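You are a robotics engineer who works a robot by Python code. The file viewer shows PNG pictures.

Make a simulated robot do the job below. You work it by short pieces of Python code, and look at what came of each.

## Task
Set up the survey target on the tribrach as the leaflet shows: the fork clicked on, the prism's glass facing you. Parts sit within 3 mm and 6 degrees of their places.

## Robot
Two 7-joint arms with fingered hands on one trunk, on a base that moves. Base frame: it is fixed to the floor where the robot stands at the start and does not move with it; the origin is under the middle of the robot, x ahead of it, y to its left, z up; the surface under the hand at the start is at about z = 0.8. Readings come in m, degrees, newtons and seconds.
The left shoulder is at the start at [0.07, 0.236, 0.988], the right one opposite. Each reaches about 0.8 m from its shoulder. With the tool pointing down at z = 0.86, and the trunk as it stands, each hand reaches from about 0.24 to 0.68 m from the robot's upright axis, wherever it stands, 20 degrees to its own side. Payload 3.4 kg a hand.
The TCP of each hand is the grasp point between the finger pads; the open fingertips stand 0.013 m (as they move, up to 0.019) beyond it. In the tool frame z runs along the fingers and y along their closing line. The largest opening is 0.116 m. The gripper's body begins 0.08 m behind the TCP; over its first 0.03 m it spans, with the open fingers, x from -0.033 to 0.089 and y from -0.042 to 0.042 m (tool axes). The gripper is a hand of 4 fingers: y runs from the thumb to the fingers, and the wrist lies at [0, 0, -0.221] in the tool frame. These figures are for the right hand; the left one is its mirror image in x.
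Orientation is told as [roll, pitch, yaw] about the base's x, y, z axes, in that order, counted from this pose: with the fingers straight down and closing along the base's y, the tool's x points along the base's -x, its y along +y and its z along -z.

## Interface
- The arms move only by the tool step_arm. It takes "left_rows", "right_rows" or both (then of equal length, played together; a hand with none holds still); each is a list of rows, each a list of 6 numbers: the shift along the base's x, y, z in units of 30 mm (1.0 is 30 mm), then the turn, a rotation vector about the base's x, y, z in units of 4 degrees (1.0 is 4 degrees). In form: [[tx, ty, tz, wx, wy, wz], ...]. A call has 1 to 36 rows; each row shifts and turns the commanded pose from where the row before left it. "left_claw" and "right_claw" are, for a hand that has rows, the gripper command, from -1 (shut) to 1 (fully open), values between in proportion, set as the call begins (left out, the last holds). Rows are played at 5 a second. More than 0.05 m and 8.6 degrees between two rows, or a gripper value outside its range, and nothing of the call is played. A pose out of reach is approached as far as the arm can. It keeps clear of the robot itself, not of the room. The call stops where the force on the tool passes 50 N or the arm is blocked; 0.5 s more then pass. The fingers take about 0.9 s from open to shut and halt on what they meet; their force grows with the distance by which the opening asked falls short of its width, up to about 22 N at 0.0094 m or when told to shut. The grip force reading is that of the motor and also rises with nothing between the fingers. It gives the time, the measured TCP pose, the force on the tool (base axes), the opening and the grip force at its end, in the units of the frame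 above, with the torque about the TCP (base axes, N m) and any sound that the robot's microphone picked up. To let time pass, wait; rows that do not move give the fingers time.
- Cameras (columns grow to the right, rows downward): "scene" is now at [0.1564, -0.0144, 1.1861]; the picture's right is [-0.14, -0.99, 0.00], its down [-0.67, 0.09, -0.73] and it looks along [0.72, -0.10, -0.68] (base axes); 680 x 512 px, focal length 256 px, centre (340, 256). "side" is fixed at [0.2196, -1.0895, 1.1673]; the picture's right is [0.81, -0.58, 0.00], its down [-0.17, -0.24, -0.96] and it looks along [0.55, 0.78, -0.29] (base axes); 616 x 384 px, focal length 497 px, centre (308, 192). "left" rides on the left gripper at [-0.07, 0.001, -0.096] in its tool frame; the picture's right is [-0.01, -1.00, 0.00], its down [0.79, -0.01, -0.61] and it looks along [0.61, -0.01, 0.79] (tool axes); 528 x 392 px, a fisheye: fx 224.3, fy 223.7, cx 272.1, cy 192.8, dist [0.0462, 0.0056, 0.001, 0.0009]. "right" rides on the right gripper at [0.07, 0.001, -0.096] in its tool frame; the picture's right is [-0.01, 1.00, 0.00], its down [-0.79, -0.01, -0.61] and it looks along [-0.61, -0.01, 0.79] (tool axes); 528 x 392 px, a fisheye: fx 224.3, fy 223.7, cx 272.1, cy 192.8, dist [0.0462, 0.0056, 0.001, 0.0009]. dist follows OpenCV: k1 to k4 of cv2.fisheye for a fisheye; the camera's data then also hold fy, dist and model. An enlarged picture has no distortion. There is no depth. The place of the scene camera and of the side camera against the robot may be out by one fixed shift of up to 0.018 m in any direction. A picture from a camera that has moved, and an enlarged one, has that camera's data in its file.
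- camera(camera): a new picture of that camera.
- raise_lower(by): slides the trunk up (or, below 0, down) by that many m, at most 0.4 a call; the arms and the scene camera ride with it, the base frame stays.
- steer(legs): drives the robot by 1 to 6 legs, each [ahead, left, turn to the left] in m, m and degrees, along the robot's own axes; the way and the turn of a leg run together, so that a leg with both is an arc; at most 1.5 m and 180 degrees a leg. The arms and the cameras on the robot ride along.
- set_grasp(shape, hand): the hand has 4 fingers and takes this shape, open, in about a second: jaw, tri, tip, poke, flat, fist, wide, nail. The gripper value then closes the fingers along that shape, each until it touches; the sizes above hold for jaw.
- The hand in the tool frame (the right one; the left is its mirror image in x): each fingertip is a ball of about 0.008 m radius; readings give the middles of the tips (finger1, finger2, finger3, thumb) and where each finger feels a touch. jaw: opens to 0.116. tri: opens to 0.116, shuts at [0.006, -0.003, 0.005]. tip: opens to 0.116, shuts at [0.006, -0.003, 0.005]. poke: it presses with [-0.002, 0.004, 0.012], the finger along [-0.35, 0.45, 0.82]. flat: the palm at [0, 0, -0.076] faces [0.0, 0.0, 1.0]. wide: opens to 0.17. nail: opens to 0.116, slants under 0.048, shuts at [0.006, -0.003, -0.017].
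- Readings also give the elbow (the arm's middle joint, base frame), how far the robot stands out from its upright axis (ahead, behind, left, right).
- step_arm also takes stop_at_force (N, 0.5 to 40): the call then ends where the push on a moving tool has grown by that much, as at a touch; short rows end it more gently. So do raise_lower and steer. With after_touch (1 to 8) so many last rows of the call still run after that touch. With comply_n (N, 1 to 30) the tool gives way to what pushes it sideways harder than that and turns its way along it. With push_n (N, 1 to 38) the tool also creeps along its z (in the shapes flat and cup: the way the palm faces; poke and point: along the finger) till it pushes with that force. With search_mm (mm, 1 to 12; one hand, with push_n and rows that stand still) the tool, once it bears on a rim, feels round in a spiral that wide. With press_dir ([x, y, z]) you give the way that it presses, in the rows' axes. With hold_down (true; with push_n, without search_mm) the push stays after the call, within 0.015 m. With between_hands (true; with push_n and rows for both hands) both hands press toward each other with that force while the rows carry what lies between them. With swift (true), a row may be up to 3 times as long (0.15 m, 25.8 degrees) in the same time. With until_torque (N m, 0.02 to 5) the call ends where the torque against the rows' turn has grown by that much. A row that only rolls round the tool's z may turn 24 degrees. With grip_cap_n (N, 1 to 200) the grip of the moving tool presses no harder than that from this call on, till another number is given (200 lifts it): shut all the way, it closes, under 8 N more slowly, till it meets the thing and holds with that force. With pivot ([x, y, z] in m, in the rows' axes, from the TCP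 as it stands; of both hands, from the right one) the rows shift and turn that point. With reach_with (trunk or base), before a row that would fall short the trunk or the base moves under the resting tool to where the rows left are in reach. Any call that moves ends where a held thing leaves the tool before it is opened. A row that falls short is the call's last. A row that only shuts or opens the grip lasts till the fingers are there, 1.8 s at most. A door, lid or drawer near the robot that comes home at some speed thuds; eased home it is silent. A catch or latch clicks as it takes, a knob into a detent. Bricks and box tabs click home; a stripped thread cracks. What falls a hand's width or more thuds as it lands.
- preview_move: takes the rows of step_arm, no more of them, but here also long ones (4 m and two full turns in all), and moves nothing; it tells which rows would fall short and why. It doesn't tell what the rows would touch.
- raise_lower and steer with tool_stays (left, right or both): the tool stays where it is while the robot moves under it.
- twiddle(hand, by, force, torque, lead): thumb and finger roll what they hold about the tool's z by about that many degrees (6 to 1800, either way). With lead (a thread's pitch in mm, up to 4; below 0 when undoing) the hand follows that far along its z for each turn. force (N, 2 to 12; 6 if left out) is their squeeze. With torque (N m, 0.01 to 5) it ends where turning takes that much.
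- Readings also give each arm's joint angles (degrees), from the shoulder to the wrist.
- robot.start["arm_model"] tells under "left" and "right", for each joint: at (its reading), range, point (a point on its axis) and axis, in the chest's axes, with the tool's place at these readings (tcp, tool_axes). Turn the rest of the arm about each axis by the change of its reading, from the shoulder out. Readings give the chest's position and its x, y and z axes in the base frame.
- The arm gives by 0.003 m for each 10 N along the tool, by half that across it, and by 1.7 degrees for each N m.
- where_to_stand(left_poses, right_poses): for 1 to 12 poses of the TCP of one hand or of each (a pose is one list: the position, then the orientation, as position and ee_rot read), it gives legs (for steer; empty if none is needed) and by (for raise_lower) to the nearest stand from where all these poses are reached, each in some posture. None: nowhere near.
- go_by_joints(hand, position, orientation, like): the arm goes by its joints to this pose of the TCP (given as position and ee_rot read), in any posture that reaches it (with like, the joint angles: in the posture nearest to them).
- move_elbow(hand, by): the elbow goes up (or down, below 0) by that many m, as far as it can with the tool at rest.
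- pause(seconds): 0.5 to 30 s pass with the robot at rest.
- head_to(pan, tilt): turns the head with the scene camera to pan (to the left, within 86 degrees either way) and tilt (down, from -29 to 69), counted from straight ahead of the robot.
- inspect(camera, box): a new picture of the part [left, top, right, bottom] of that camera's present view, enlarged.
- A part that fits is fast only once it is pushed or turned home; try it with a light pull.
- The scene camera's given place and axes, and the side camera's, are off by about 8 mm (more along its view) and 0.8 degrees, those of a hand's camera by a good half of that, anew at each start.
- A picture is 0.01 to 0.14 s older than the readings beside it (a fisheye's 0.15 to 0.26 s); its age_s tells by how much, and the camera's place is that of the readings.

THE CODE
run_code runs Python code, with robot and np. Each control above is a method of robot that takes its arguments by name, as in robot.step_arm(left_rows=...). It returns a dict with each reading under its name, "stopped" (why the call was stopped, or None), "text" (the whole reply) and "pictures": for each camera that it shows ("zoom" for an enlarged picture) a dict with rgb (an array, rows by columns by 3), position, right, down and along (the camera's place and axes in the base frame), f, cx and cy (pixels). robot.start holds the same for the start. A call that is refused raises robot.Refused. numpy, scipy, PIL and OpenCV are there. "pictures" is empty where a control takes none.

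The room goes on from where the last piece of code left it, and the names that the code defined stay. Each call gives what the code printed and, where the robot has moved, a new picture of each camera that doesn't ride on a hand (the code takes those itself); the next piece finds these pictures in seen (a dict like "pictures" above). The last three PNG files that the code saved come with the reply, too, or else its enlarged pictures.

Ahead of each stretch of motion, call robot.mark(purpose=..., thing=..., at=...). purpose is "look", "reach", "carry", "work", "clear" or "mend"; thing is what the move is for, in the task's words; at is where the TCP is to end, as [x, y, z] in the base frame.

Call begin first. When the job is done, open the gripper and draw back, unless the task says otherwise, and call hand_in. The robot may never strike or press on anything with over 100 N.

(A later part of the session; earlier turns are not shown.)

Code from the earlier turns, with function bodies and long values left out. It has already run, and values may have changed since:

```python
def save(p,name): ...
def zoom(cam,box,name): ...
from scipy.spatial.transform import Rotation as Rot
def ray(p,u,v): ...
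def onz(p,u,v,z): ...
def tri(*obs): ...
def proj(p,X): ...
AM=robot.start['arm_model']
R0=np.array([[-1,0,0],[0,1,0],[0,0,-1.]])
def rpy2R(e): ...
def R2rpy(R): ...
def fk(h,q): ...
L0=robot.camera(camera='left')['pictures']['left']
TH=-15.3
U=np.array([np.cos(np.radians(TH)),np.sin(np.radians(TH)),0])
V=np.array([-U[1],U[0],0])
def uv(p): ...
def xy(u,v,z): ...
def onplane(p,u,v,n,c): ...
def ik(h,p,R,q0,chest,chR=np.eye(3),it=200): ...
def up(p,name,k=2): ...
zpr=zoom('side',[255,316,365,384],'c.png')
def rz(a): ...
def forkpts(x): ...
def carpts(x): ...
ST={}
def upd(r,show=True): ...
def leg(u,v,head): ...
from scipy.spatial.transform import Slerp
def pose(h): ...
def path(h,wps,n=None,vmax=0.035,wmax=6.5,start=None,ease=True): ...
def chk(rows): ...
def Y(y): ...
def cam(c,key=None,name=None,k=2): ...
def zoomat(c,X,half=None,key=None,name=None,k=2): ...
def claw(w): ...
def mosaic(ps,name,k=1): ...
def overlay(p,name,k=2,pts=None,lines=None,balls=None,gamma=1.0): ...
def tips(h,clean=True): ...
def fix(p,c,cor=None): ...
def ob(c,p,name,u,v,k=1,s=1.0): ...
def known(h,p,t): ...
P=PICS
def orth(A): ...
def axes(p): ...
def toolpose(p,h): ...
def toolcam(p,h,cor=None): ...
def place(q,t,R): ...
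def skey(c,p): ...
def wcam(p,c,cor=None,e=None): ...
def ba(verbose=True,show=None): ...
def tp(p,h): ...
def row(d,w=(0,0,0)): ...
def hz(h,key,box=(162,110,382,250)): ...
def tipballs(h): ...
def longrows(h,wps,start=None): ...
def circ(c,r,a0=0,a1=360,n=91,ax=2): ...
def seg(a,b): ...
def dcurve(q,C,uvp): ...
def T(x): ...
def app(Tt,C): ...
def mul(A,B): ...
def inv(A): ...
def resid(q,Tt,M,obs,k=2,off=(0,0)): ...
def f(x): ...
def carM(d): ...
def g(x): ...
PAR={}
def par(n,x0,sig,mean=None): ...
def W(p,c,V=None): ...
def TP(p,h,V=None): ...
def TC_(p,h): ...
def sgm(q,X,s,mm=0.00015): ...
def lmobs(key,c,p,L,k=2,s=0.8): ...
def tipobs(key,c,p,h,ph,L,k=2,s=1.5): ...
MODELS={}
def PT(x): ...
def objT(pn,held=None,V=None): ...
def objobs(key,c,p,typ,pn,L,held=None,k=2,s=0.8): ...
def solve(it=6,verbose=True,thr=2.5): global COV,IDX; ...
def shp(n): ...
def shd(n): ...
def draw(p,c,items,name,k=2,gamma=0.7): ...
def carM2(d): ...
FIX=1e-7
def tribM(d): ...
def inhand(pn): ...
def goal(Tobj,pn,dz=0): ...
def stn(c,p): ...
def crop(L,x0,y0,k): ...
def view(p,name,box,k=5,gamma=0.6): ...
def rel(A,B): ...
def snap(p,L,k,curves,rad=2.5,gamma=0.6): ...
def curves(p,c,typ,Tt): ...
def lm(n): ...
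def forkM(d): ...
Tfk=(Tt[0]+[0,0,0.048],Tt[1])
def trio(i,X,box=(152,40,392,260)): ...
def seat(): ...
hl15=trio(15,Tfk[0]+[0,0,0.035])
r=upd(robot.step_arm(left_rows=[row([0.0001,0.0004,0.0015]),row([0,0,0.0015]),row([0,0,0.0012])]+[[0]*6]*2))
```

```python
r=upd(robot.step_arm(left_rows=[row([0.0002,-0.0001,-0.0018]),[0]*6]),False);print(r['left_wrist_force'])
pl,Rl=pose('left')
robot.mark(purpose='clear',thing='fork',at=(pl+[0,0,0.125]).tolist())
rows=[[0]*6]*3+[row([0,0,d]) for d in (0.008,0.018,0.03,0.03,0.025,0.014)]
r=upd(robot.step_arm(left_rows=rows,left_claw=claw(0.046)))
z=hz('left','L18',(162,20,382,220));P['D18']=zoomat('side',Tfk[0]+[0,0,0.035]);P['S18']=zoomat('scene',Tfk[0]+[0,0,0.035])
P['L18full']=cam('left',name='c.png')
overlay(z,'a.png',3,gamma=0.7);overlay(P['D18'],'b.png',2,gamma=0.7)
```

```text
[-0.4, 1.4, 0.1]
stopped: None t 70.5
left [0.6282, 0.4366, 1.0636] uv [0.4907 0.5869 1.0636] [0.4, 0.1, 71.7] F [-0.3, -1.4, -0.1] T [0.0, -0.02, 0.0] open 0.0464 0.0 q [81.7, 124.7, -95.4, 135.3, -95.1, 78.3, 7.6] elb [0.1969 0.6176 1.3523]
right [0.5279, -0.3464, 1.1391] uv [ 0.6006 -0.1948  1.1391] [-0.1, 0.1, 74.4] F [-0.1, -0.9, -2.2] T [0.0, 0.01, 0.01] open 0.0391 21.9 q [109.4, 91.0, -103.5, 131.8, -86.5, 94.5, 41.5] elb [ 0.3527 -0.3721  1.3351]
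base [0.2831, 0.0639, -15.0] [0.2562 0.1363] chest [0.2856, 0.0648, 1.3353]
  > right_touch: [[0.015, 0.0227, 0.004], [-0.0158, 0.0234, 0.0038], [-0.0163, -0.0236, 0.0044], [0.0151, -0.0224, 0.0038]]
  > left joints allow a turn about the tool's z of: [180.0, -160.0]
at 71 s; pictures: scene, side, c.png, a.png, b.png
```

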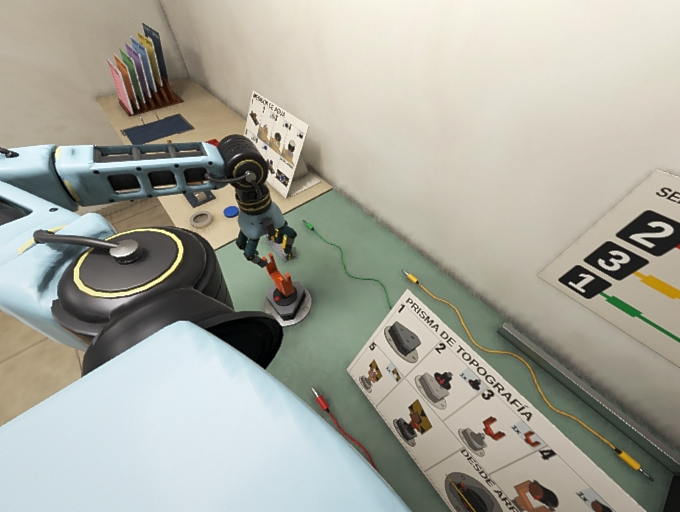

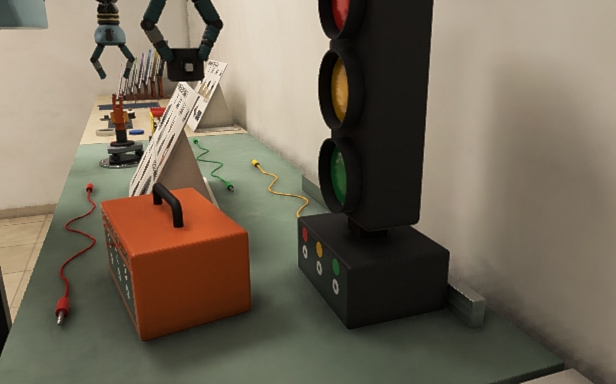

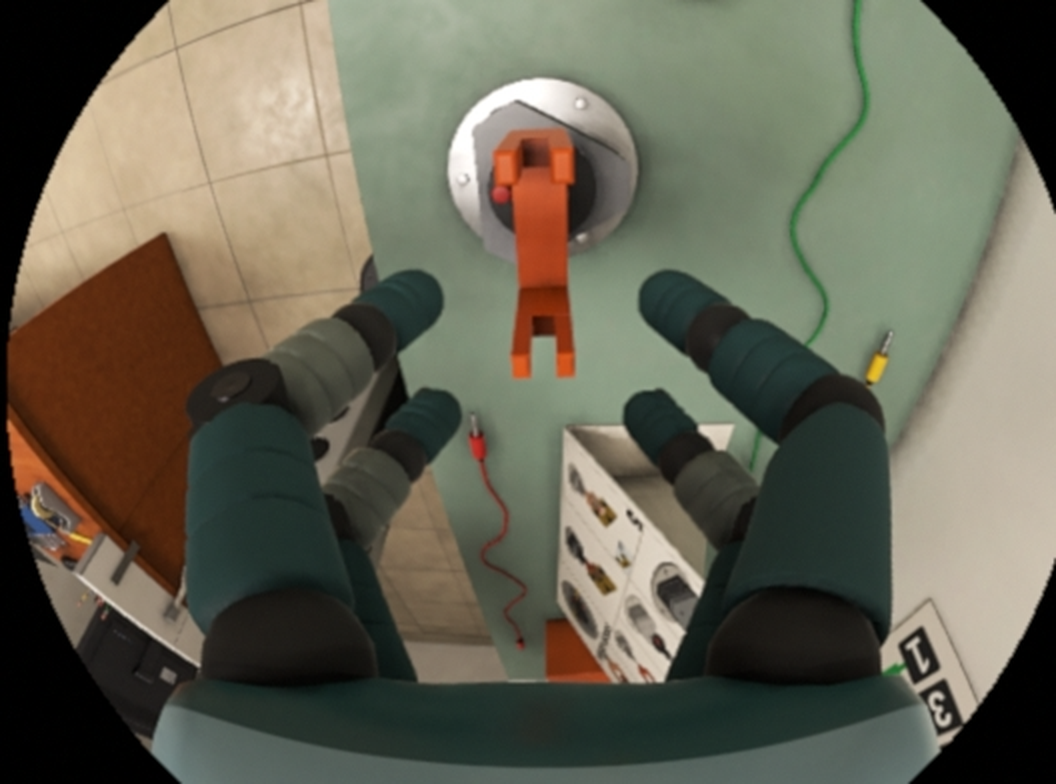

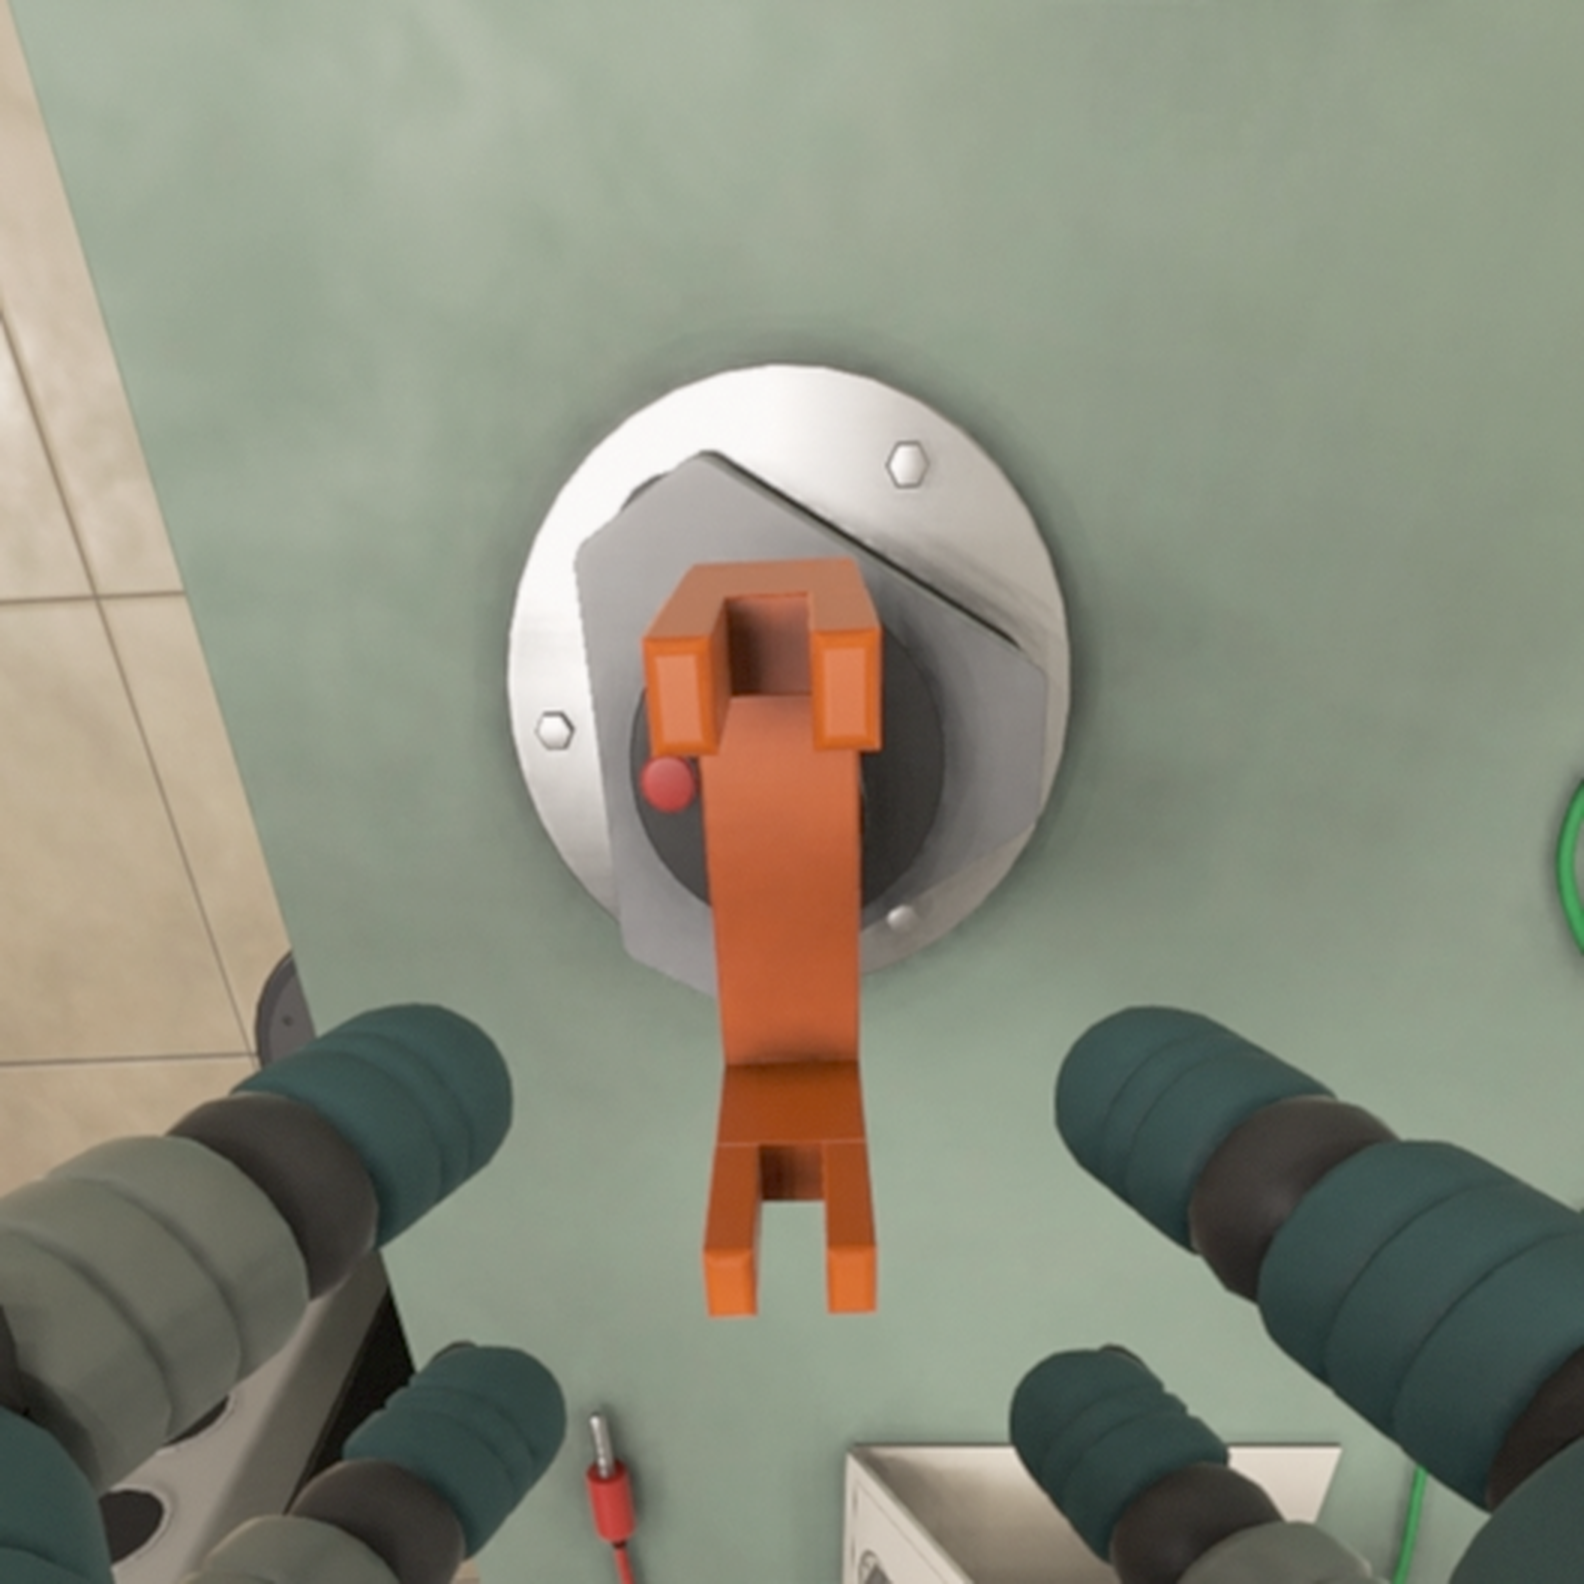

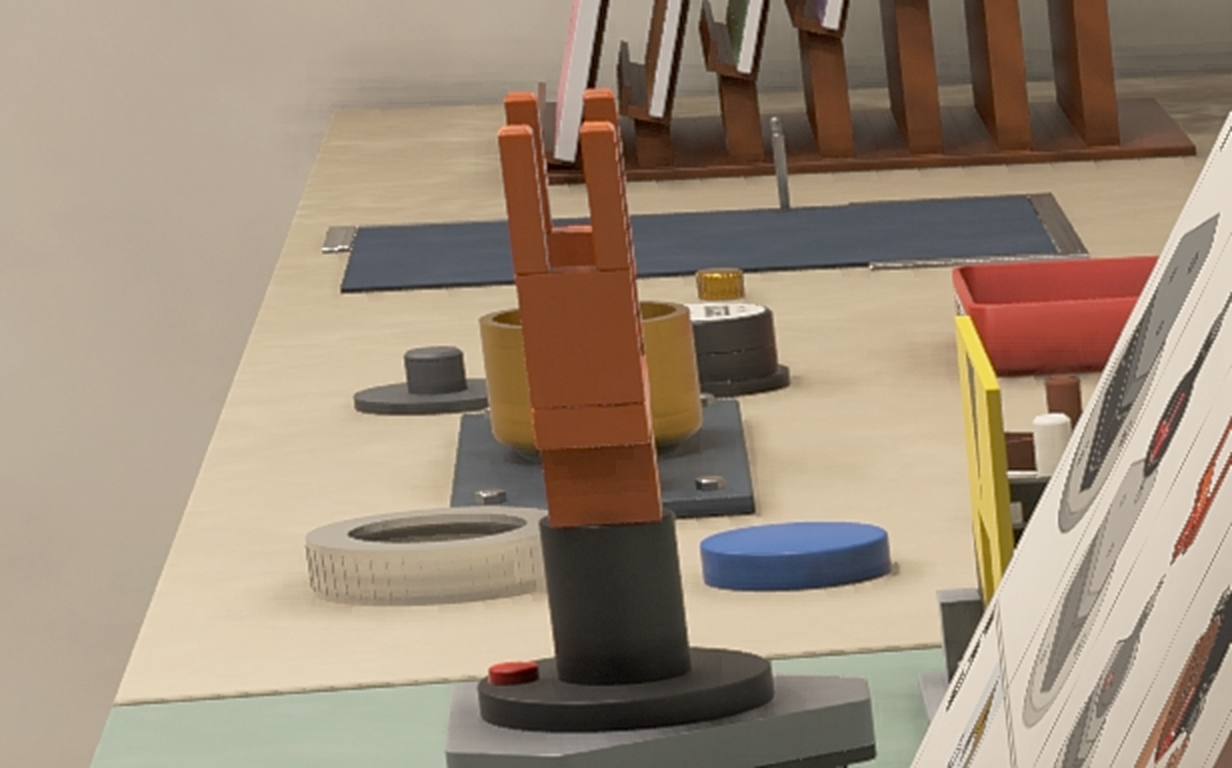

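```python
q=W(P['L18full'],'left');print('brown corner',uv(onz(q,165/2,235/2,0)),uv(onz(q,10/2,335/2,0)),uv(onz(q,220/2,365/2,0)))
q=W(L0,'left');print(uv(onz(q,215,211,0)),uv(onz(q,283,222,0)),uv(onz(q,195,298,0)))
par('fork1',np.r_[seat()[0],0,0,PAR['car1'][5]],[1,1,1,0.01,0.01,1])
objobs('f_L18','left',P['L18'],'fork','fork1',[('NLo4',644,638),('FLo4',882,627),('NLi4',654,758),('FLi4',881,750),('nLo3',724,597),('fLo3',808,593),('nLi3',732,697),('fLi3',811,695),('NLo1',696,565),('FLo1',853,558),('NRi2',724,1066),('FRi2',858,1062),('NRi3',716,1143),('FRi3',865,1141),('nRo3',762,1201),('fRo3',823,1200),('NRi4',704,1248),('FRi4',876,1244),('NRo4',711,1316),('FRo4',876,1312)],k=3,s=1.0)
objobs('f_D18','side',P['D18'],'fork','fork1',[('NRo1',537,448),('FRo1',649,443),('NRo2',533,408),('FRo2',645,402),('NRo3',517,274),('FRo3',630,269),('sNR',551,527),('sFR',661,522),('NRo4',498,133),('FRo4',613,129)],s=0.6)
objobs('t_L18','left',P['L18'],'trib','trib',snap(P['L18'],[('eL',600,527),('eL',685,467),('eN',582,620),('eN',615,890),('eFL',770,497),('eFL',990,640),('eF',1044,740),('eF',1040,800)],3,curves(P['L18'],'left','trib',objT('trib')),1.0),k=3)
def prismM(d):
    R_,Lf,Lb,tw,tl,rs,bw,bl=d   # x: axis (away), origin on the trunnions' axis
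    M={'front':circ([-Lf,0,0],R_,ax=0),'back':circ([Lb,0,0],R_,ax=0),'c':[[-Lf-0.001,0,0]]}
    for k in range(6): a=np.radians(60*k);M['k%d'%k]=[[-Lf-0.001,rs*np.cos(a),rs*np.sin(a)]]
    for b,y in(('L',1),('R',-1)):
        for a,x in(('N',-1),('F',1)):
            for c,z in(('u',1),('d',-1)):
                M['t'+b+a+c]=seg([x*tw,y*bl,z*tw],[x*tw,y*tl,z*tw])
            M['te'+b+a]=seg([x*tw,y*tl,-tw],[x*tw,y*tl,tw]);M['be'+b+a]=seg([x*bw,y*bl,-bw],[x*bw,y*bl,bw])
        for c,z in(('u',1),('d',-1)): M['te'+b+c]=seg([-tw,y*tl,z*tw],[tw,y*tl,z*tw]);M['be'+b+c]=seg([-bw,y*bl,z*bw],[bw,y*bl,z*bw])
        M['e'+b]=[[0,y*tl,0]]
    return {k:np.array(v,float) for k,v in M.items()}
MODELS['prism']=prismM;par('dim_prism',[0.028,0.026,0.02,0.005,0.045,0.0235,0.009,0.033],0.002)
z=hz('right','R19',(172,80,372,260));overlay(z,'a.png',3,gamma=0.6)
pr,Rr=pose('right');P['D19']=zoomat('side',pr+[0,0,-0.015]);overlay(P['D19'],'b.png',2,gamma=0.5)
overlay(P['S3plate'],'c.png',2,gamma=0.7)
print(ST['right_fingertips'])
```

```text
brown corner [-0.7445  0.4284  0.    ] [-2.1725  0.1908  0.    ] [-0.7519 -0.0886  0.    ]
[-0.7416  0.4399  0.    ] [-0.7101 -0.0898  0.    ] [-2.3789  0.5623  0.    ]
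[[0.0196, 0.0246, 0.0046], [-0.019, 0.027, 0.0044], [-0.019, -0.0275, 0.0041], [0.0183, -0.026, 0.0044]]
at 71 s; pictures: a.png, b.png, c.png
```

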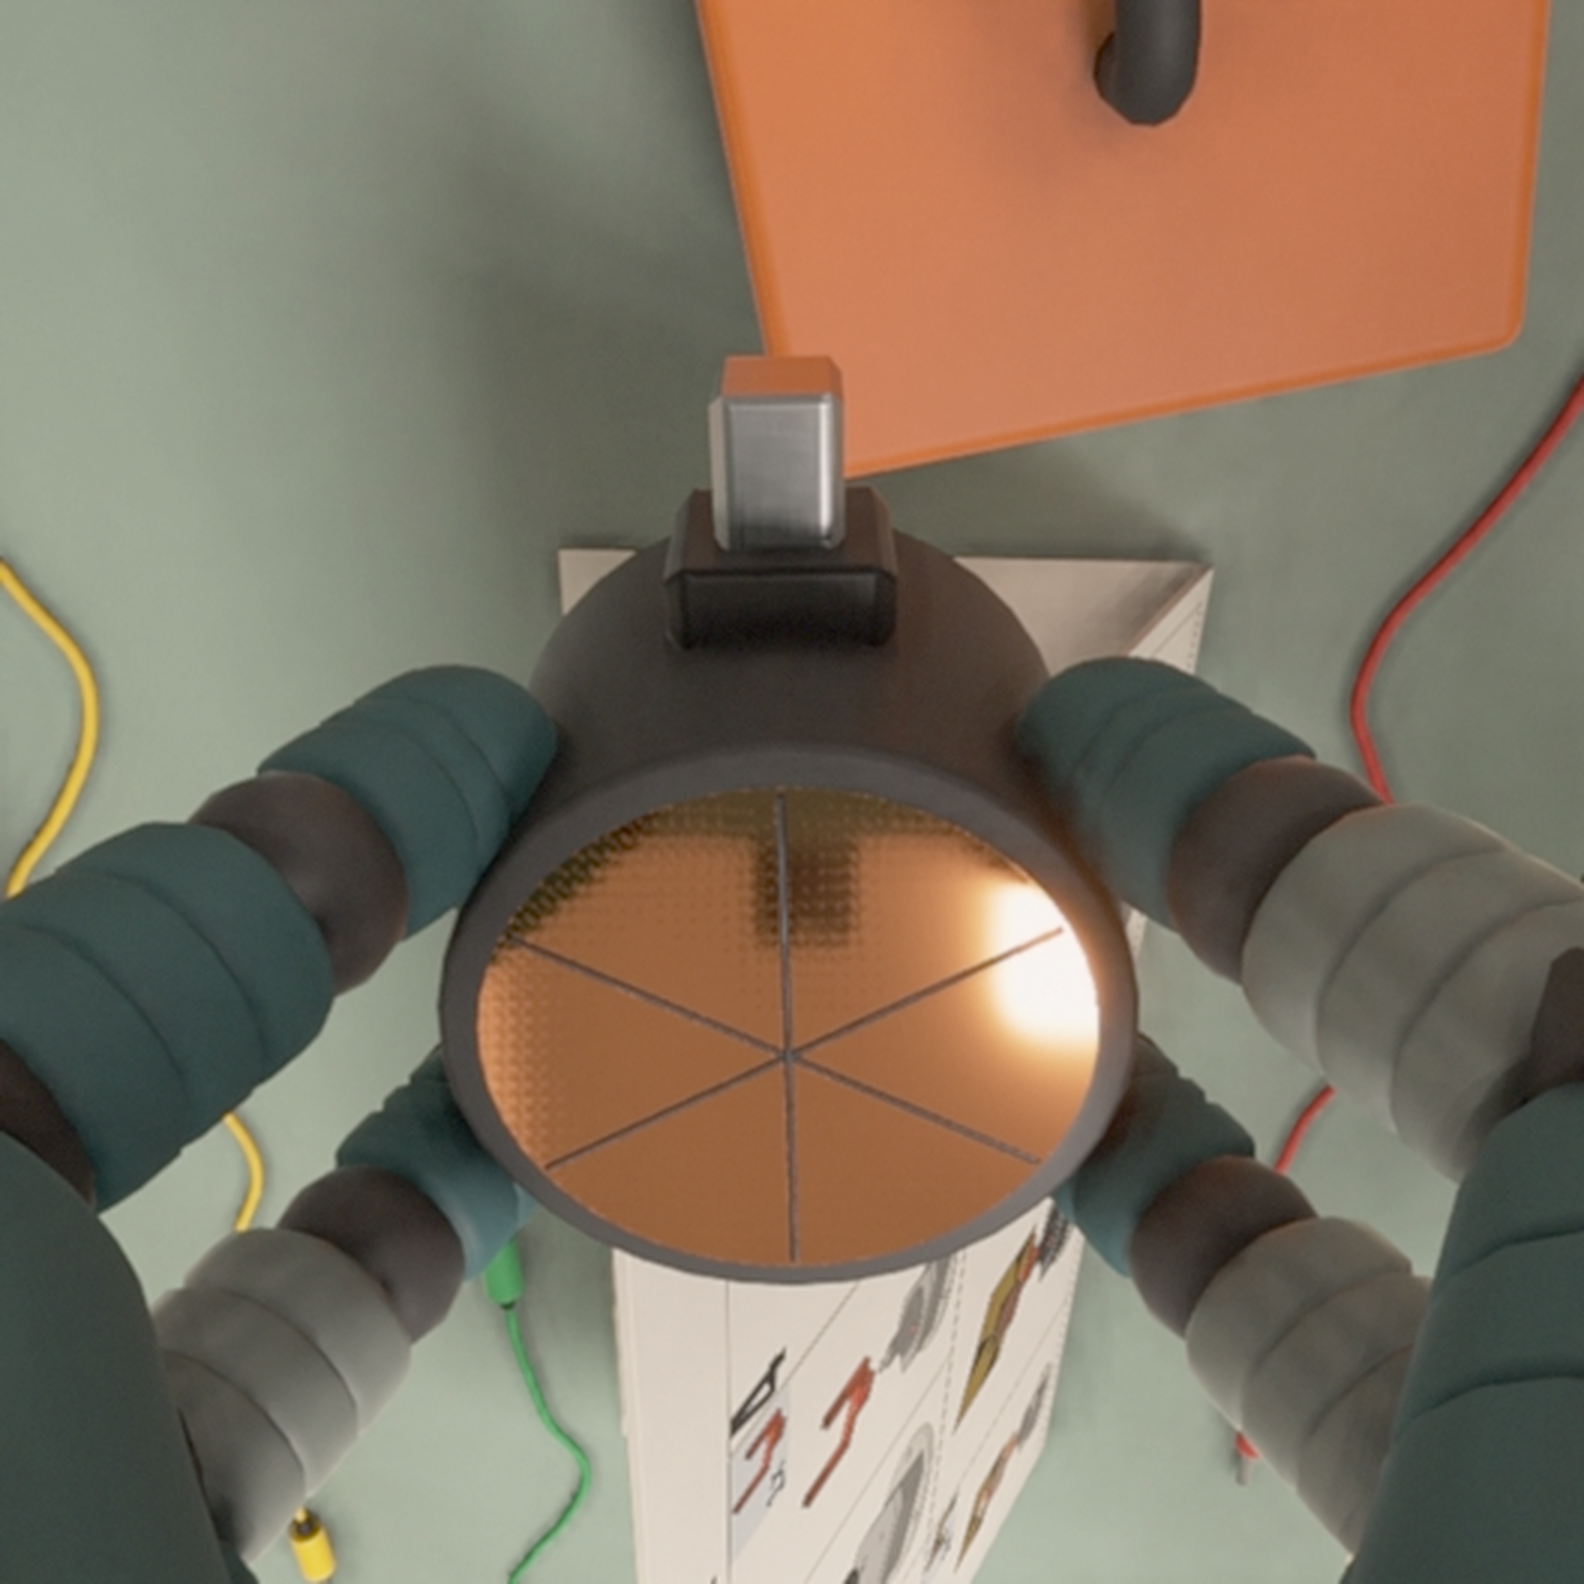

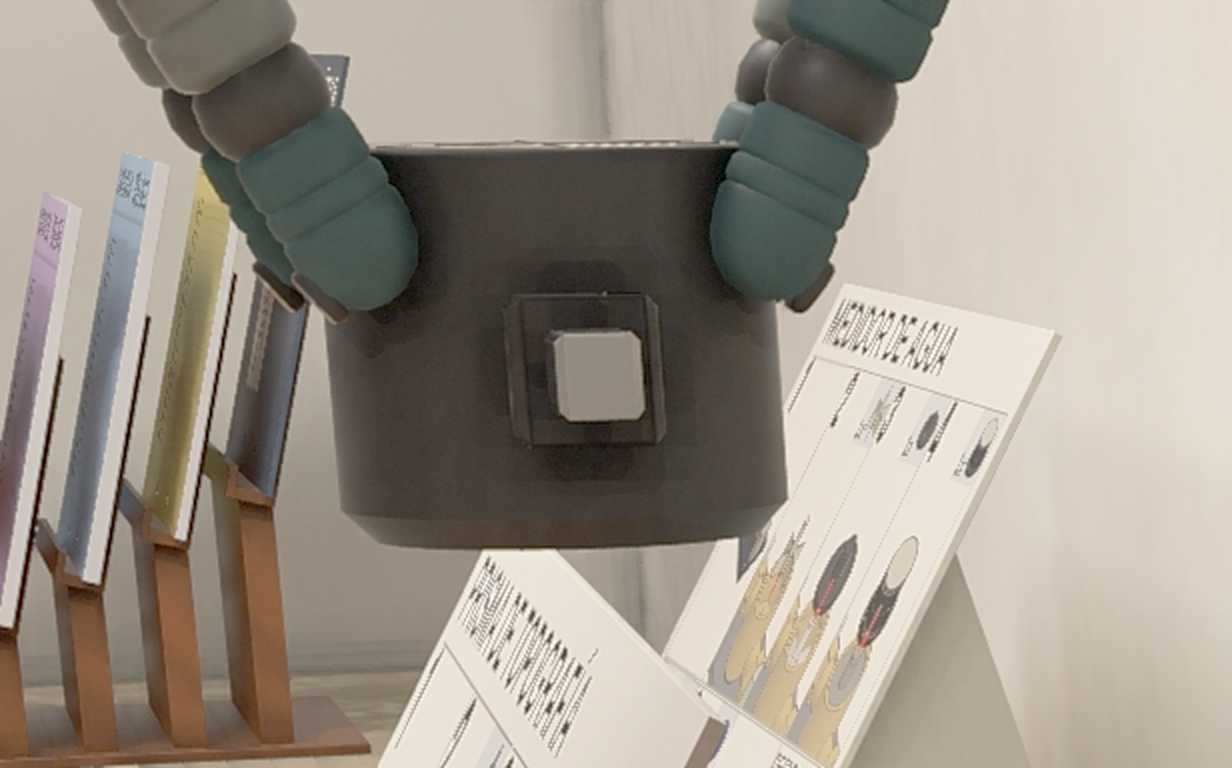

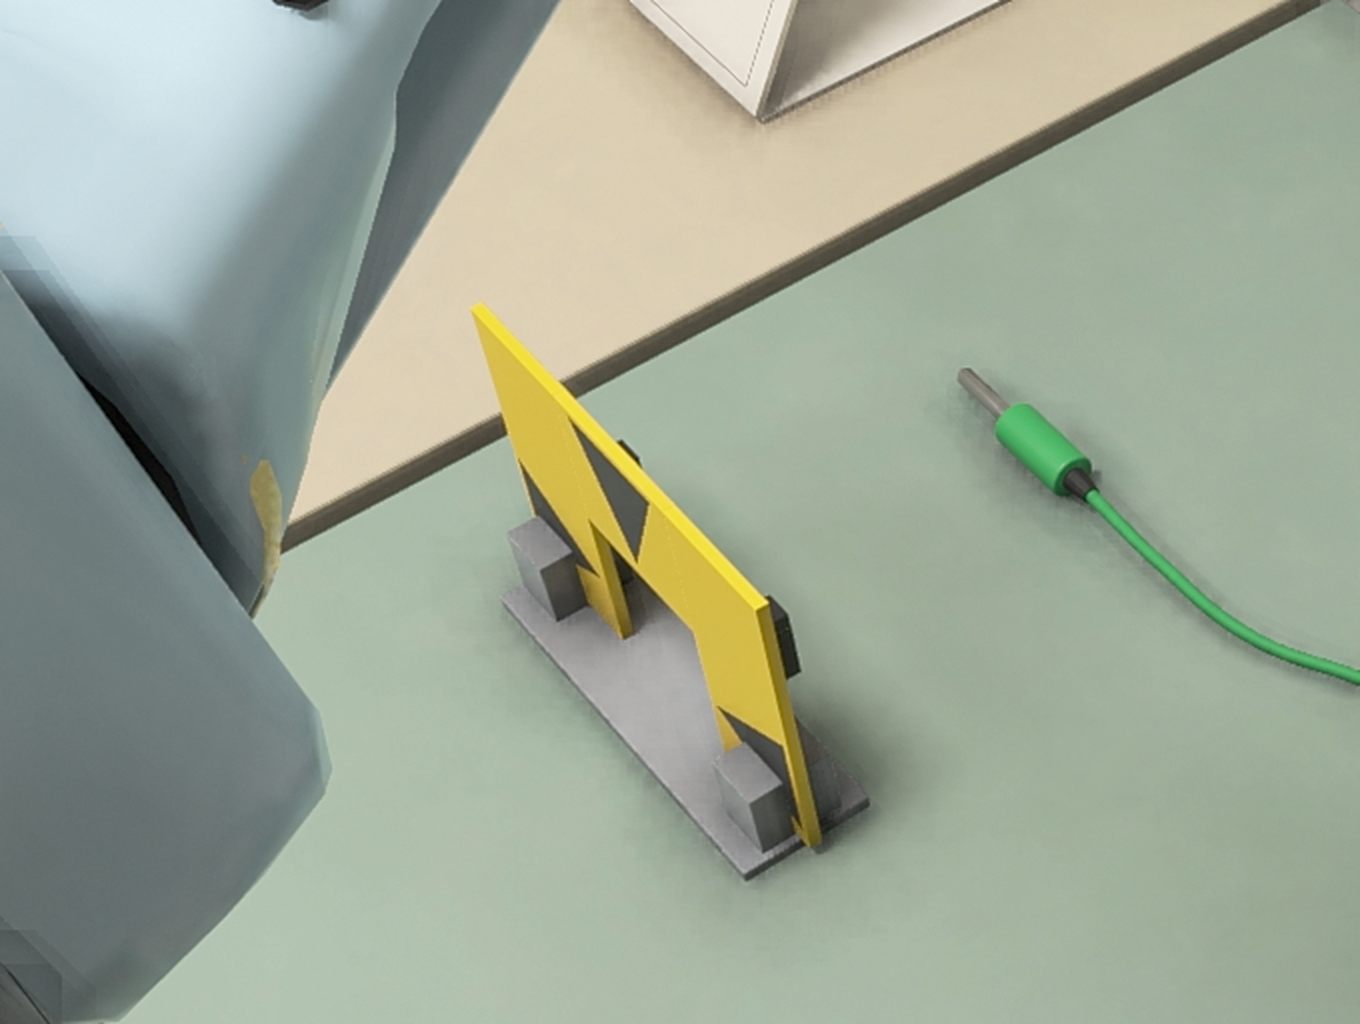

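```python
BASE={};RP=np.array([[0,-1,0],[0,0,-1],[1,0,0.]])
def inhand(pn,V=None):
    V=V or PAR;t,R=PT(V[pn]);return (t,BASE.get(pn,R0)@R)
def objT(pn,held=None,V=None):
    V=V or PAR
    if held: return mul(TP(held[1],held[0],V),inhand(pn,V))
    t,R=PT(V[pn]);return (t,BASE.get(pn,np.eye(3))@R)
BASE['prH']=RP;par('prH',[0,0,0.02,0,0,0],1);hr19=('right',P['R19'])
def prism_hand(key,hr,pn,k,c,k3,k0,k2,k1,k4,k5,fl,fr,fb,tl,tr,te):
    # picture up = near trunnion = prism's right (-y); picture left = prism's up (+z)
    objobs(key,'right',hr[1],'prism',pn,[('c',*c),('k3',*k3),('k0',*k0),('k2',*k2),('k1',*k1),('k4',*k4),('k5',*k5),('front',*fl),('front',*fr),('front',*fb),('tRNu',*tl),('tRNd',*tr),('teRN',*te)],hr,k=k,s=1.0)
prism_hand('p_R19',hr19,'prH',3,(788,1055),(782,794),(794,1261),(509,938),(547,1168),(1063,929),(1038,1163),(440,1005),(1138,1005),(792,1283),(711,470),(844,470),(777,396))
objobs('p_D19','side',P['D19'],'prism','prH',[('eR',600,376),('teRN',597,331),('teRF',602,421),('teRu',643,376),('teRd',557,378),('front',550,149),('back',565,549),('beRN',580,294),('beRF',592,444)],hr19,s=0.8)
BASE['pr0']=rz(64.8)@R0@RP;par('pr0',[0.508,-0.695,0.82,0,0,0],[1,1,1,1,FIX,FIX])
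objobs('p0_R2','right',P['R2prism'],'prism','pr0',[('c',547,636),('k3',546,403),('k0',547,838),('front',281,610),('front',813,610),('front',547,862),('teRN',545,116),('teLN',548,899),('tRNu',495,180),('tRNd',594,180)])
objobs('p0_R3','right',P['R3'],'prism','pr0',[('c',530,594),('k3',527,433),('k0',533,721),('front',320,565),('front',739,565),('teRN',523,195)])
objobs('p0_D','side',zpr,'prism','pr0',[('c',619,191),('k3',665,332),('k0',577,62),('eR',705,710),('front',337,215),('front',901,205)])
solve(5);shp('prH');shp('fork1');shd('dim_prism');shd('dim_fork')
draw(P['R19'],'right',[('prism',objT('prH',hr19))],'a.png');draw(P['D19'],'side',[('prism',objT('prH',hr19))],'b.png')
def pseat(): return mul(objT('fork1'),(np.array([0,0,PAR['dim_fork'][7]+0.005]),np.eye(3)))
G=goal(pseat(),'prH');print('seat tcp',uv(G[0]),R2rpy(G[1]))
a=tri((W(P['S3plate'],'scene'),762/2,604/2),(W(P['L1trib'],'left'),123/2,394/2));print('plate top right',uv(a[0]),a[1]);b=onz(W(P['S3plate'],'scene'),478/2,307/2,a[0][2]);print(uv(b),np.linalg.norm(a[0]-b))
PLC=(a[0]+b)/2;PLY=np.degrees(np.arctan2(*(b-a[0])[1::-1]))-90;print(PLC,PLY)
```

```text
res car_L2 [ 0.6 -0.  -0.1  0.6  0.6 -0.8  0.1 -0.3 -0.1 -0.8 -1.4 -1.1 -0.  -1.2
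  0.  -0.4  1.8  3.3 -1.1  0.1 -0.1  0.2]
  res f_S1 [ 0.7 -0.7  1.1 -0.  -0.2 -0.7 -1.3 -0.3 -2.7  0.6  1.1  2.   2.  -0.6
  2.2 -0.5  0.5  0.5 -0.5  0.7]
  res t_L13 [-0.8  0.7 -0.2  0.  -0.1 -3.2  1.   0.6]
scene [-0.5 -2.7 -1.2] [-0.38  0.72  0.37]
side [ 7.   5.4 11.3] [-0.04 -0.16  0.38]
left [0.7 0.1 4.7] [-0.15 -0.18  0.15]
right [  0.5  -2.9 -10.4] [-0.06 -0.25  0.23]
prH [-0.0009 -0.0004  0.018 ] [-0.28  0.11 -0.06] +- [0.54 0.35 1.08] [0.35 0.67 0.28]
fork1 [0.6262 0.4375 0.9059] [ -0.39   0.12 -15.95] +- [0.35 0.47 1.12] [0.19 0.13 0.15]
dim_prism [27.8 25.3 21.5  5.1 44.9 23.9  8.9 32. ]
dim_fork [45.7 12.8 11.8 12.8 13.7 24.1 33.8 65.7 98.6  5.4]
seat tcp [0.4707 0.587  0.9762] [-89.9981   0.1156  74.1093]
plate top right [0.59   0.7213 0.9129] [0.0012, 0.0012]
[0.5907 0.8708 0.9129] 0.14955131211123895
[0.7795 0.612  0.9129] -15.588609814185048
at 71 s; pictures: a.png, b.png
```

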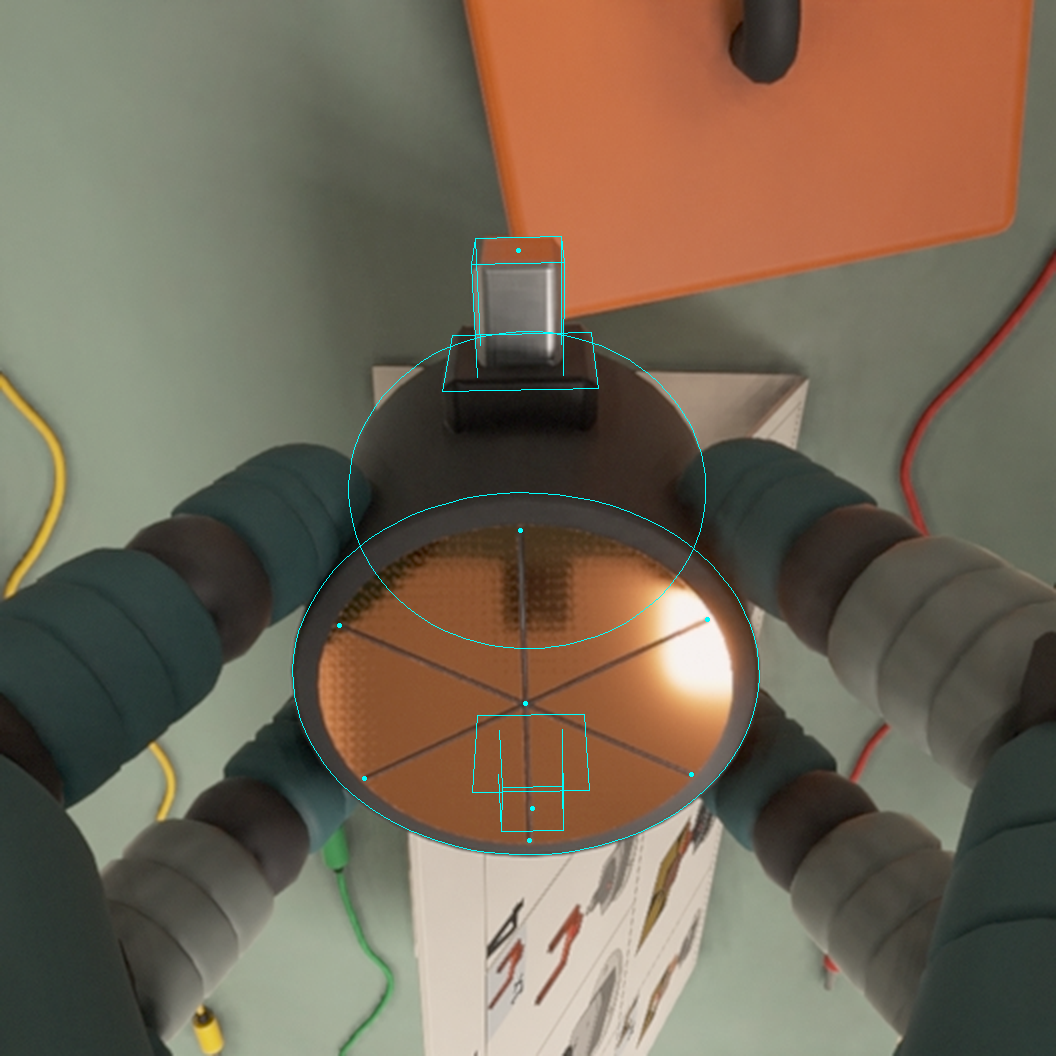

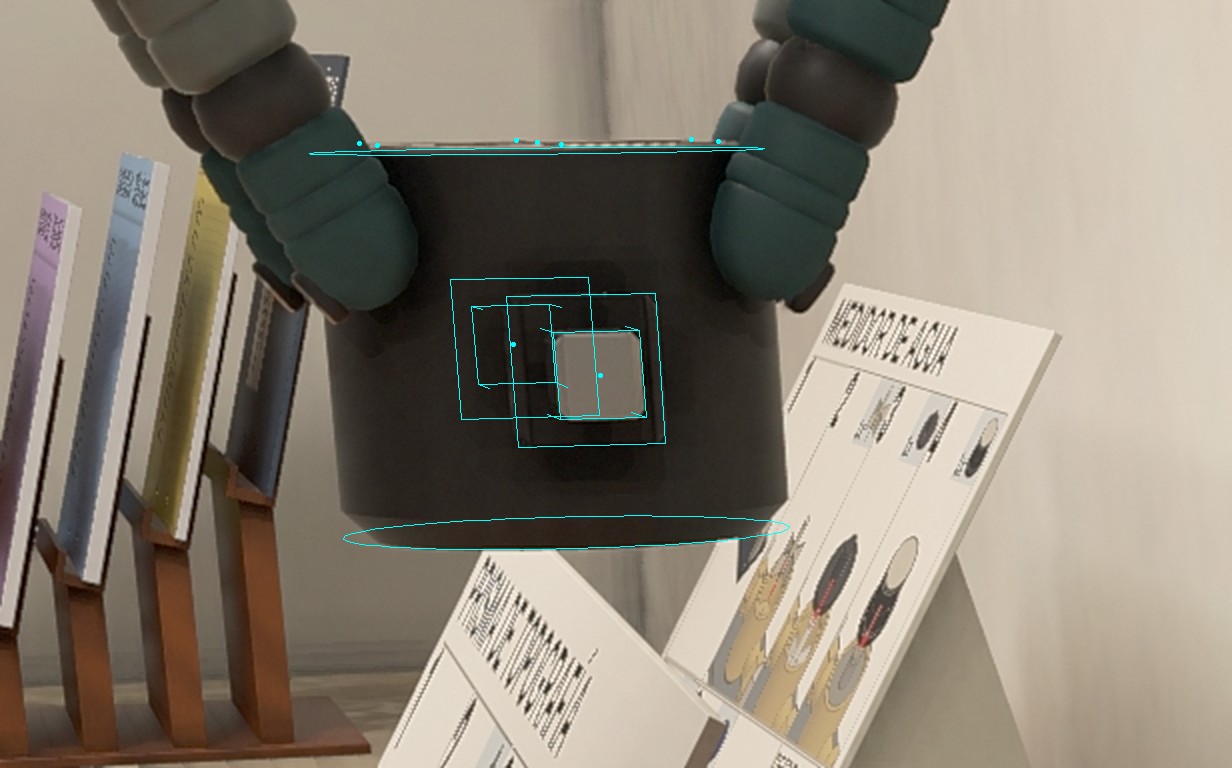

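```python
b=ST['robot x, y, heading'];Tb=(np.array([b[0],b[1],0]),rz(b[2]))
Gp=goal(pseat(),'prH')
for (u0,v0,hd) in [(0.0,0.74,TH-20),(0.02,0.68,TH-15)]:
    Tn=(xy(u0,v0,0),rz(hd));M_=mul(Tb,inv(Tn));Mi=inv(M_)
    pr=mul(Mi,pose('right'));pl=mul(Mi,pose('left'));print('after drive R',uv(pr[0]),R2rpy(pr[1]),'L',uv(pl[0]),R2rpy(pl[1]))
    WR=[(Gp[0]+[0,0,0.07]-0.03*U,Gp[1]),(Gp[0]+[0,0,0.045],Gp[1]),Gp,(Gp[0]-0.04*U,Gp[1]),(Gp[0]-0.06*U-0.18*V+[0,0,0.0],Gp[1])]
    WL=[(PLC+[0,0,0.06],Y(PLY+90)),(PLC+[0,0,-0.012],Y(PLY+90)),(PLC+[0,0,0.19],Y(PLY+90)),(xy(0.475,0.588,1.10),Y(74.1)),(xy(0.475,0.588,1.03),Y(74.1))]
    for h,WW in (('right',WR),('left',WL)):
        W2=[mul(M_,w) for w in WW]
        print(h,robot.preview_move(**{h+'_rows':longrows(h,W2)})['text'].split('\n')[:-1])
        q=ST[h+'_joint angles'];prev=pose(h)
        for w in W2:
            sl=Slerp([0,1],Rot.from_matrix([prev[1],w[1]]))
            for a in np.linspace(0.2,1,5): q,e,pts=ik(h,prev[0]*(1-a)+w[0]*a,sl(a).as_matrix(),q,np.array(ST['chest position']),np.array(ST['chest axes']).T)
            prev=w;print('  ',uv(app(Mi,w[0])[0]).round(3),q.round(0),round(e,4),'elb',uv(app(Mi,pts[3])[0]).round(3))
```

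```text
after drive R [0.2081 0.3099 1.1391] [-0.1  0.1 54.1] L [0.3763 1.0812 1.0636] [ 0.4  0.1 51.4]
right ['right hand would fall short: row 1, 2, 3, 4, 5 (row 1: joint 4 at its end (1 is at the shoulder); short by 0.302 m and 74.0 degrees; another posture of the arm reaches the last pose; with reach_with the robot looks for a place from which the rows are in reach)']
   [0.441 0.587 1.046] [ 106.  -23. -146.  115. -160.  100.  157.] 0.0746 elb [0.254 0.524 1.381]
   [0.471 0.587 1.021] [ 102.  -22. -146.  106. -160.   94.  153.] 0.0896 elb [0.257 0.519 1.364]
   [0.471 0.587 0.976] [  95.  -21. -146.   99. -160.   93.  150.] 0.1117 elb [0.259 0.517 1.333]
   [0.431 0.587 0.976] [  95.  -22. -146.  106. -160.  100.  152.] 0.1103 elb [0.258 0.521 1.333]
   [0.411 0.407 0.976] [ 100.   -3. -146.  116. -160.   98.  150.] 0.1953 elb [0.25  0.429 1.358]
left ['every row is in reach']
   [0.59  0.796 0.973] [ 78.  43. -98.  77. -95.  73.  56.] 0.0 elb [0.405 1.02  1.286]
   [0.59  0.796 0.901] [ 71.  37. -99.  67. -97.  65.  53.] 0.0 elb [0.403 0.997 1.254]
   [0.59  0.796 1.103] [ 90.  47. -93.  84. -89.  88.  57.] 0.0 elb [0.404 1.037 1.336]
   [0.475 0.588 1.1  ] [ 90.  15. -92.  79. -90.  88.  84.] 0.0 elb [0.417 0.887 1.334]
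   [0.475 0.588 1.03 ] [ 84.  14. -97.  77. -94.  81.  83.] 0.0 elb [0.414 0.882 1.302]
after drive R [0.2648 0.2697 1.1391] [-0.1  0.1 59.1] L [0.3651 1.0527 1.0636] [ 0.4  0.1 56.4]
right ['right hand would fall short: row 1, 2, 3, 4, 5 (row 1: joint 4 at its end (1 is at the shoulder); short by 0.312 m and 76.0 degrees; another posture of the arm reaches the last pose; with reach_with the robot looks for a place from which the rows are in reach)']
   [0.441 0.587 1.046] [  99.  -20. -147.  115. -163.  108.  156.] 0.0441 elb [0.298 0.475 1.35 ]
   [0.471 0.587 1.021] [  95.  -22. -147.  105. -163.  103.  153.] 0.0562 elb [0.297 0.483 1.332]
   [0.471 0.587 0.976] [  88.  -22. -147.   98. -163.  101.  150.] 0.0797 elb [0.295 0.483 1.303]
   [0.431 0.587 0.976] [  87.  -22. -147.  104. -163.  108.  151.] 0.0789 elb [0.294 0.485 1.299]
   [0.411 0.407 0.976] [  93.   -4. -147.  119. -163.  110.  153.] 0.1608 elb [0.298 0.397 1.325]
left ['every row is in reach']
   [0.59  0.796 0.973] [ 78.  46. -98.  82. -96.  73.  52.] 0.0 elb [0.393 1.009 1.289]
   [0.59  0.796 0.901] [  71.   41. -100.   73.  -98.   64.   50.] 0.0 elb [0.394 0.987 1.257]
   [0.59  0.796 1.103] [ 91.  50. -93.  89. -90.  88.  54.] 0.0 elb [0.389 1.025 1.336]
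   [0.475 0.588 1.1  ] [ 90.  20. -93.  91. -90.  87.  85.] 0.0 elb [0.424 0.888 1.335]
   [0.475 0.588 1.03 ] [ 84.  19. -97.  89. -96.  81.  85.] 0.0 elb [0.422 0.884 1.304]
at 71 s; pictures: scene, side
```

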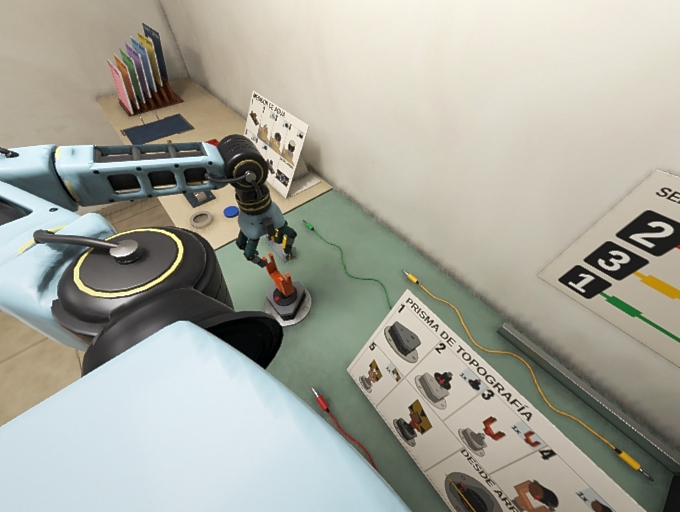

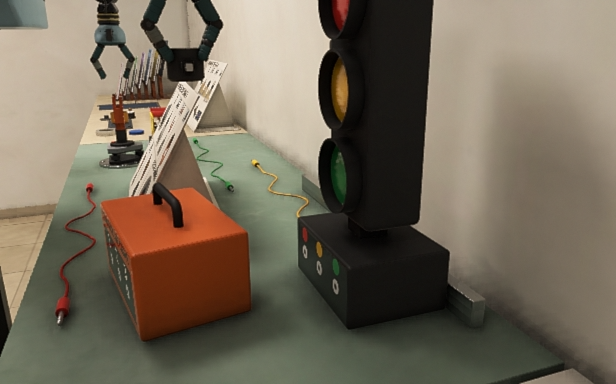

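```python
rng=np.random.default_rng(0)
def sols(h,Tt,chest,chR,n=60):
    rg=np.array(AM[h]['range']);out=[]
    for i in range(n):
        q,e,pts=ik(h,Tt[0],Tt[1],rng.uniform(rg[:,0],rg[:,1])*0.8,chest,chR,it=80)
        if e<5e-4: out.append((q,pts[3],np.minimum(q-rg[:,0],rg[:,1]-q).min()))
    return out
q0=np.array(ST['right_joint angles'])
for (u0,v0,hd,zc_) in [(0.0,0.74,TH-20,1.335),(0.0,0.74,TH-20,1.15)]:
    print(u0,v0,zc_)
    S_=sols('right',Gp,xy(u0,v0,zc_),rz(hd))
    S_.sort(key=lambda s:(s[0][5]>0,s[1][2]))
    for q,el,m in S_[::2]: print('  ',q.round(0),uv(el).round(2),round(m))
```

```text
0.0 0.74 1.335
   [ -11.   -2.  -31.   87. -138.  -17.  -48.] [-0.04  0.53  1.06] 21
   [ -13.   -4.  -28.   87. -149.  -15.  -40.] [-0.04  0.54  1.06] 15
   [ -14.   -7.  -25.   87. -163.  -14.  -29.] [-0.04  0.55  1.07] 1
   [ -14.   -7.  -25.   87. -164.  -14.  -28.] [-0.04  0.55  1.07] 0
   [ 14.  20. -68.  87. -84. -45. -69.] [0.03 0.4  1.08] 43
   [-19. -22. -11.  87. 130. -18.  23.] [-0.03  0.62  1.09] 1
   [-19. -23. -11.  87. 129. -19.  24.] [-0.03  0.62  1.09] 0
   [-19. -23. -11.  87. 128. -19.  24.] [-0.03  0.62  1.09] 0
   [-19. -23. -11.  87. 128. -19.  24.] [-0.03  0.62  1.09] 0
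   [ 32.  23. -91.  87. -69. -60. -64.] [0.09 0.37 1.11] 46
   [  41.   22. -103.   87.  -62.  -67.  -61.] [0.12 0.36 1.13] 44
   [  44.   22. -106.   87.  -60.  -69.  -60.] [0.12 0.36 1.14] 41
   [ -5.   6. -41.  87.  67.  24. 117.] [-0.02  0.48  1.06] 29
   [-16. -10. -22.  87.  -0.  13. 165.] [-0.04  0.57  1.07] 7
   [-16. -12. -21.  87.  -9.  13. 172.] [-0.04  0.57  1.07] 0
   [ -18.  -17.  -16.   87.  -31.   15. -171.] [-0.04  0.59  1.08] 1
   [ -18.  -17.  -16.   87.  -32.   15. -170.] [-0.04  0.6   1.08] 2
   [ 19.  22. -74.  87. 100.  49. 112.] [0.04 0.39 1.09] 45
   [ -19.  -22.  -11.   87.  -49.   18. -157.] [-0.03  0.62  1.09] 1
   [ -19.  -22.  -11.   87.  -50.   18. -157.] [-0.03  0.62  1.09] 1
   [ -19.  -23.  -11.   87.  -52.   19. -156.] [-0.03  0.62  1.09] 0
   [  55.   17. -122.   87.  131.   78.  127.] [0.16 0.37 1.17] 25
   [  58.   15. -125.   87.  133.   79.  129.] [0.17 0.37 1.18] 22
0.0 0.74 1.15
   [  -7.    2.  -38.  122.  -39.  -30. -148.] [-0.03  0.51  0.88] 22
   [ -14.   -8.  -32.  122.  -28.  -23. -169.] [-0.04  0.56  0.88] 3
   [-19. -16. -29. 122. -14. -20. 170.] [-0.04  0.6   0.9 ] 2
   [-21. -20. -28. 122.  -6. -20. 159.] [-0.05  0.62  0.91] 3
   [-22. -21. -28. 122.  -3. -20. 155.] [-0.05  0.62  0.91] 2
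   [-23. -22. -27. 122.  -1. -19. 153.] [-0.05  0.63  0.91] 1
   [-23. -23. -27. 122.   1. -19. 149.] [-0.05  0.63  0.91] 0
   [-23. -23. -27. 122.   2. -19. 149.] [-0.05  0.63  0.91] 0
   [  21.   26.  -63.  122.  -45.  -53. -110.] [0.05 0.37 0.92] 22
   [  32.   30.  -72.  122.  -44.  -60. -102.] [0.08 0.34 0.94] 22
   [ 41.  32. -80. 122. -41. -65. -96.] [0.1  0.32 0.97] 22
   [ 50.  33. -89. 122. -39. -69. -90.] [0.12 0.31 0.99] 22
   [ 52.  33. -91. 122. -38. -70. -89.] [0.12 0.31 1.  ] 22
   [  74.   29. -111.  122.  -31.  -80.  -74.] [0.17 0.31 1.07] 22
   [  88.   22. -124.  122.  -23.  -86.  -62.] [0.2  0.33 1.13] 22
   [ 112.   -1. -144.  122.   -2.  -93.  -33.] [0.24 0.43 1.23] 3
   [ -5.   5. -40. 122. 138.  32.  38.] [-0.02  0.49  0.88] 22
   [-15.  -8. -32. 122. 152.  23.  11.] [-0.04  0.56  0.88] 12
   [-18. -14. -30. 122. 163.  21.  -5.] [-0.04  0.59  0.89] 1
at 71 s; pictures: none, as the robot has not moved
```

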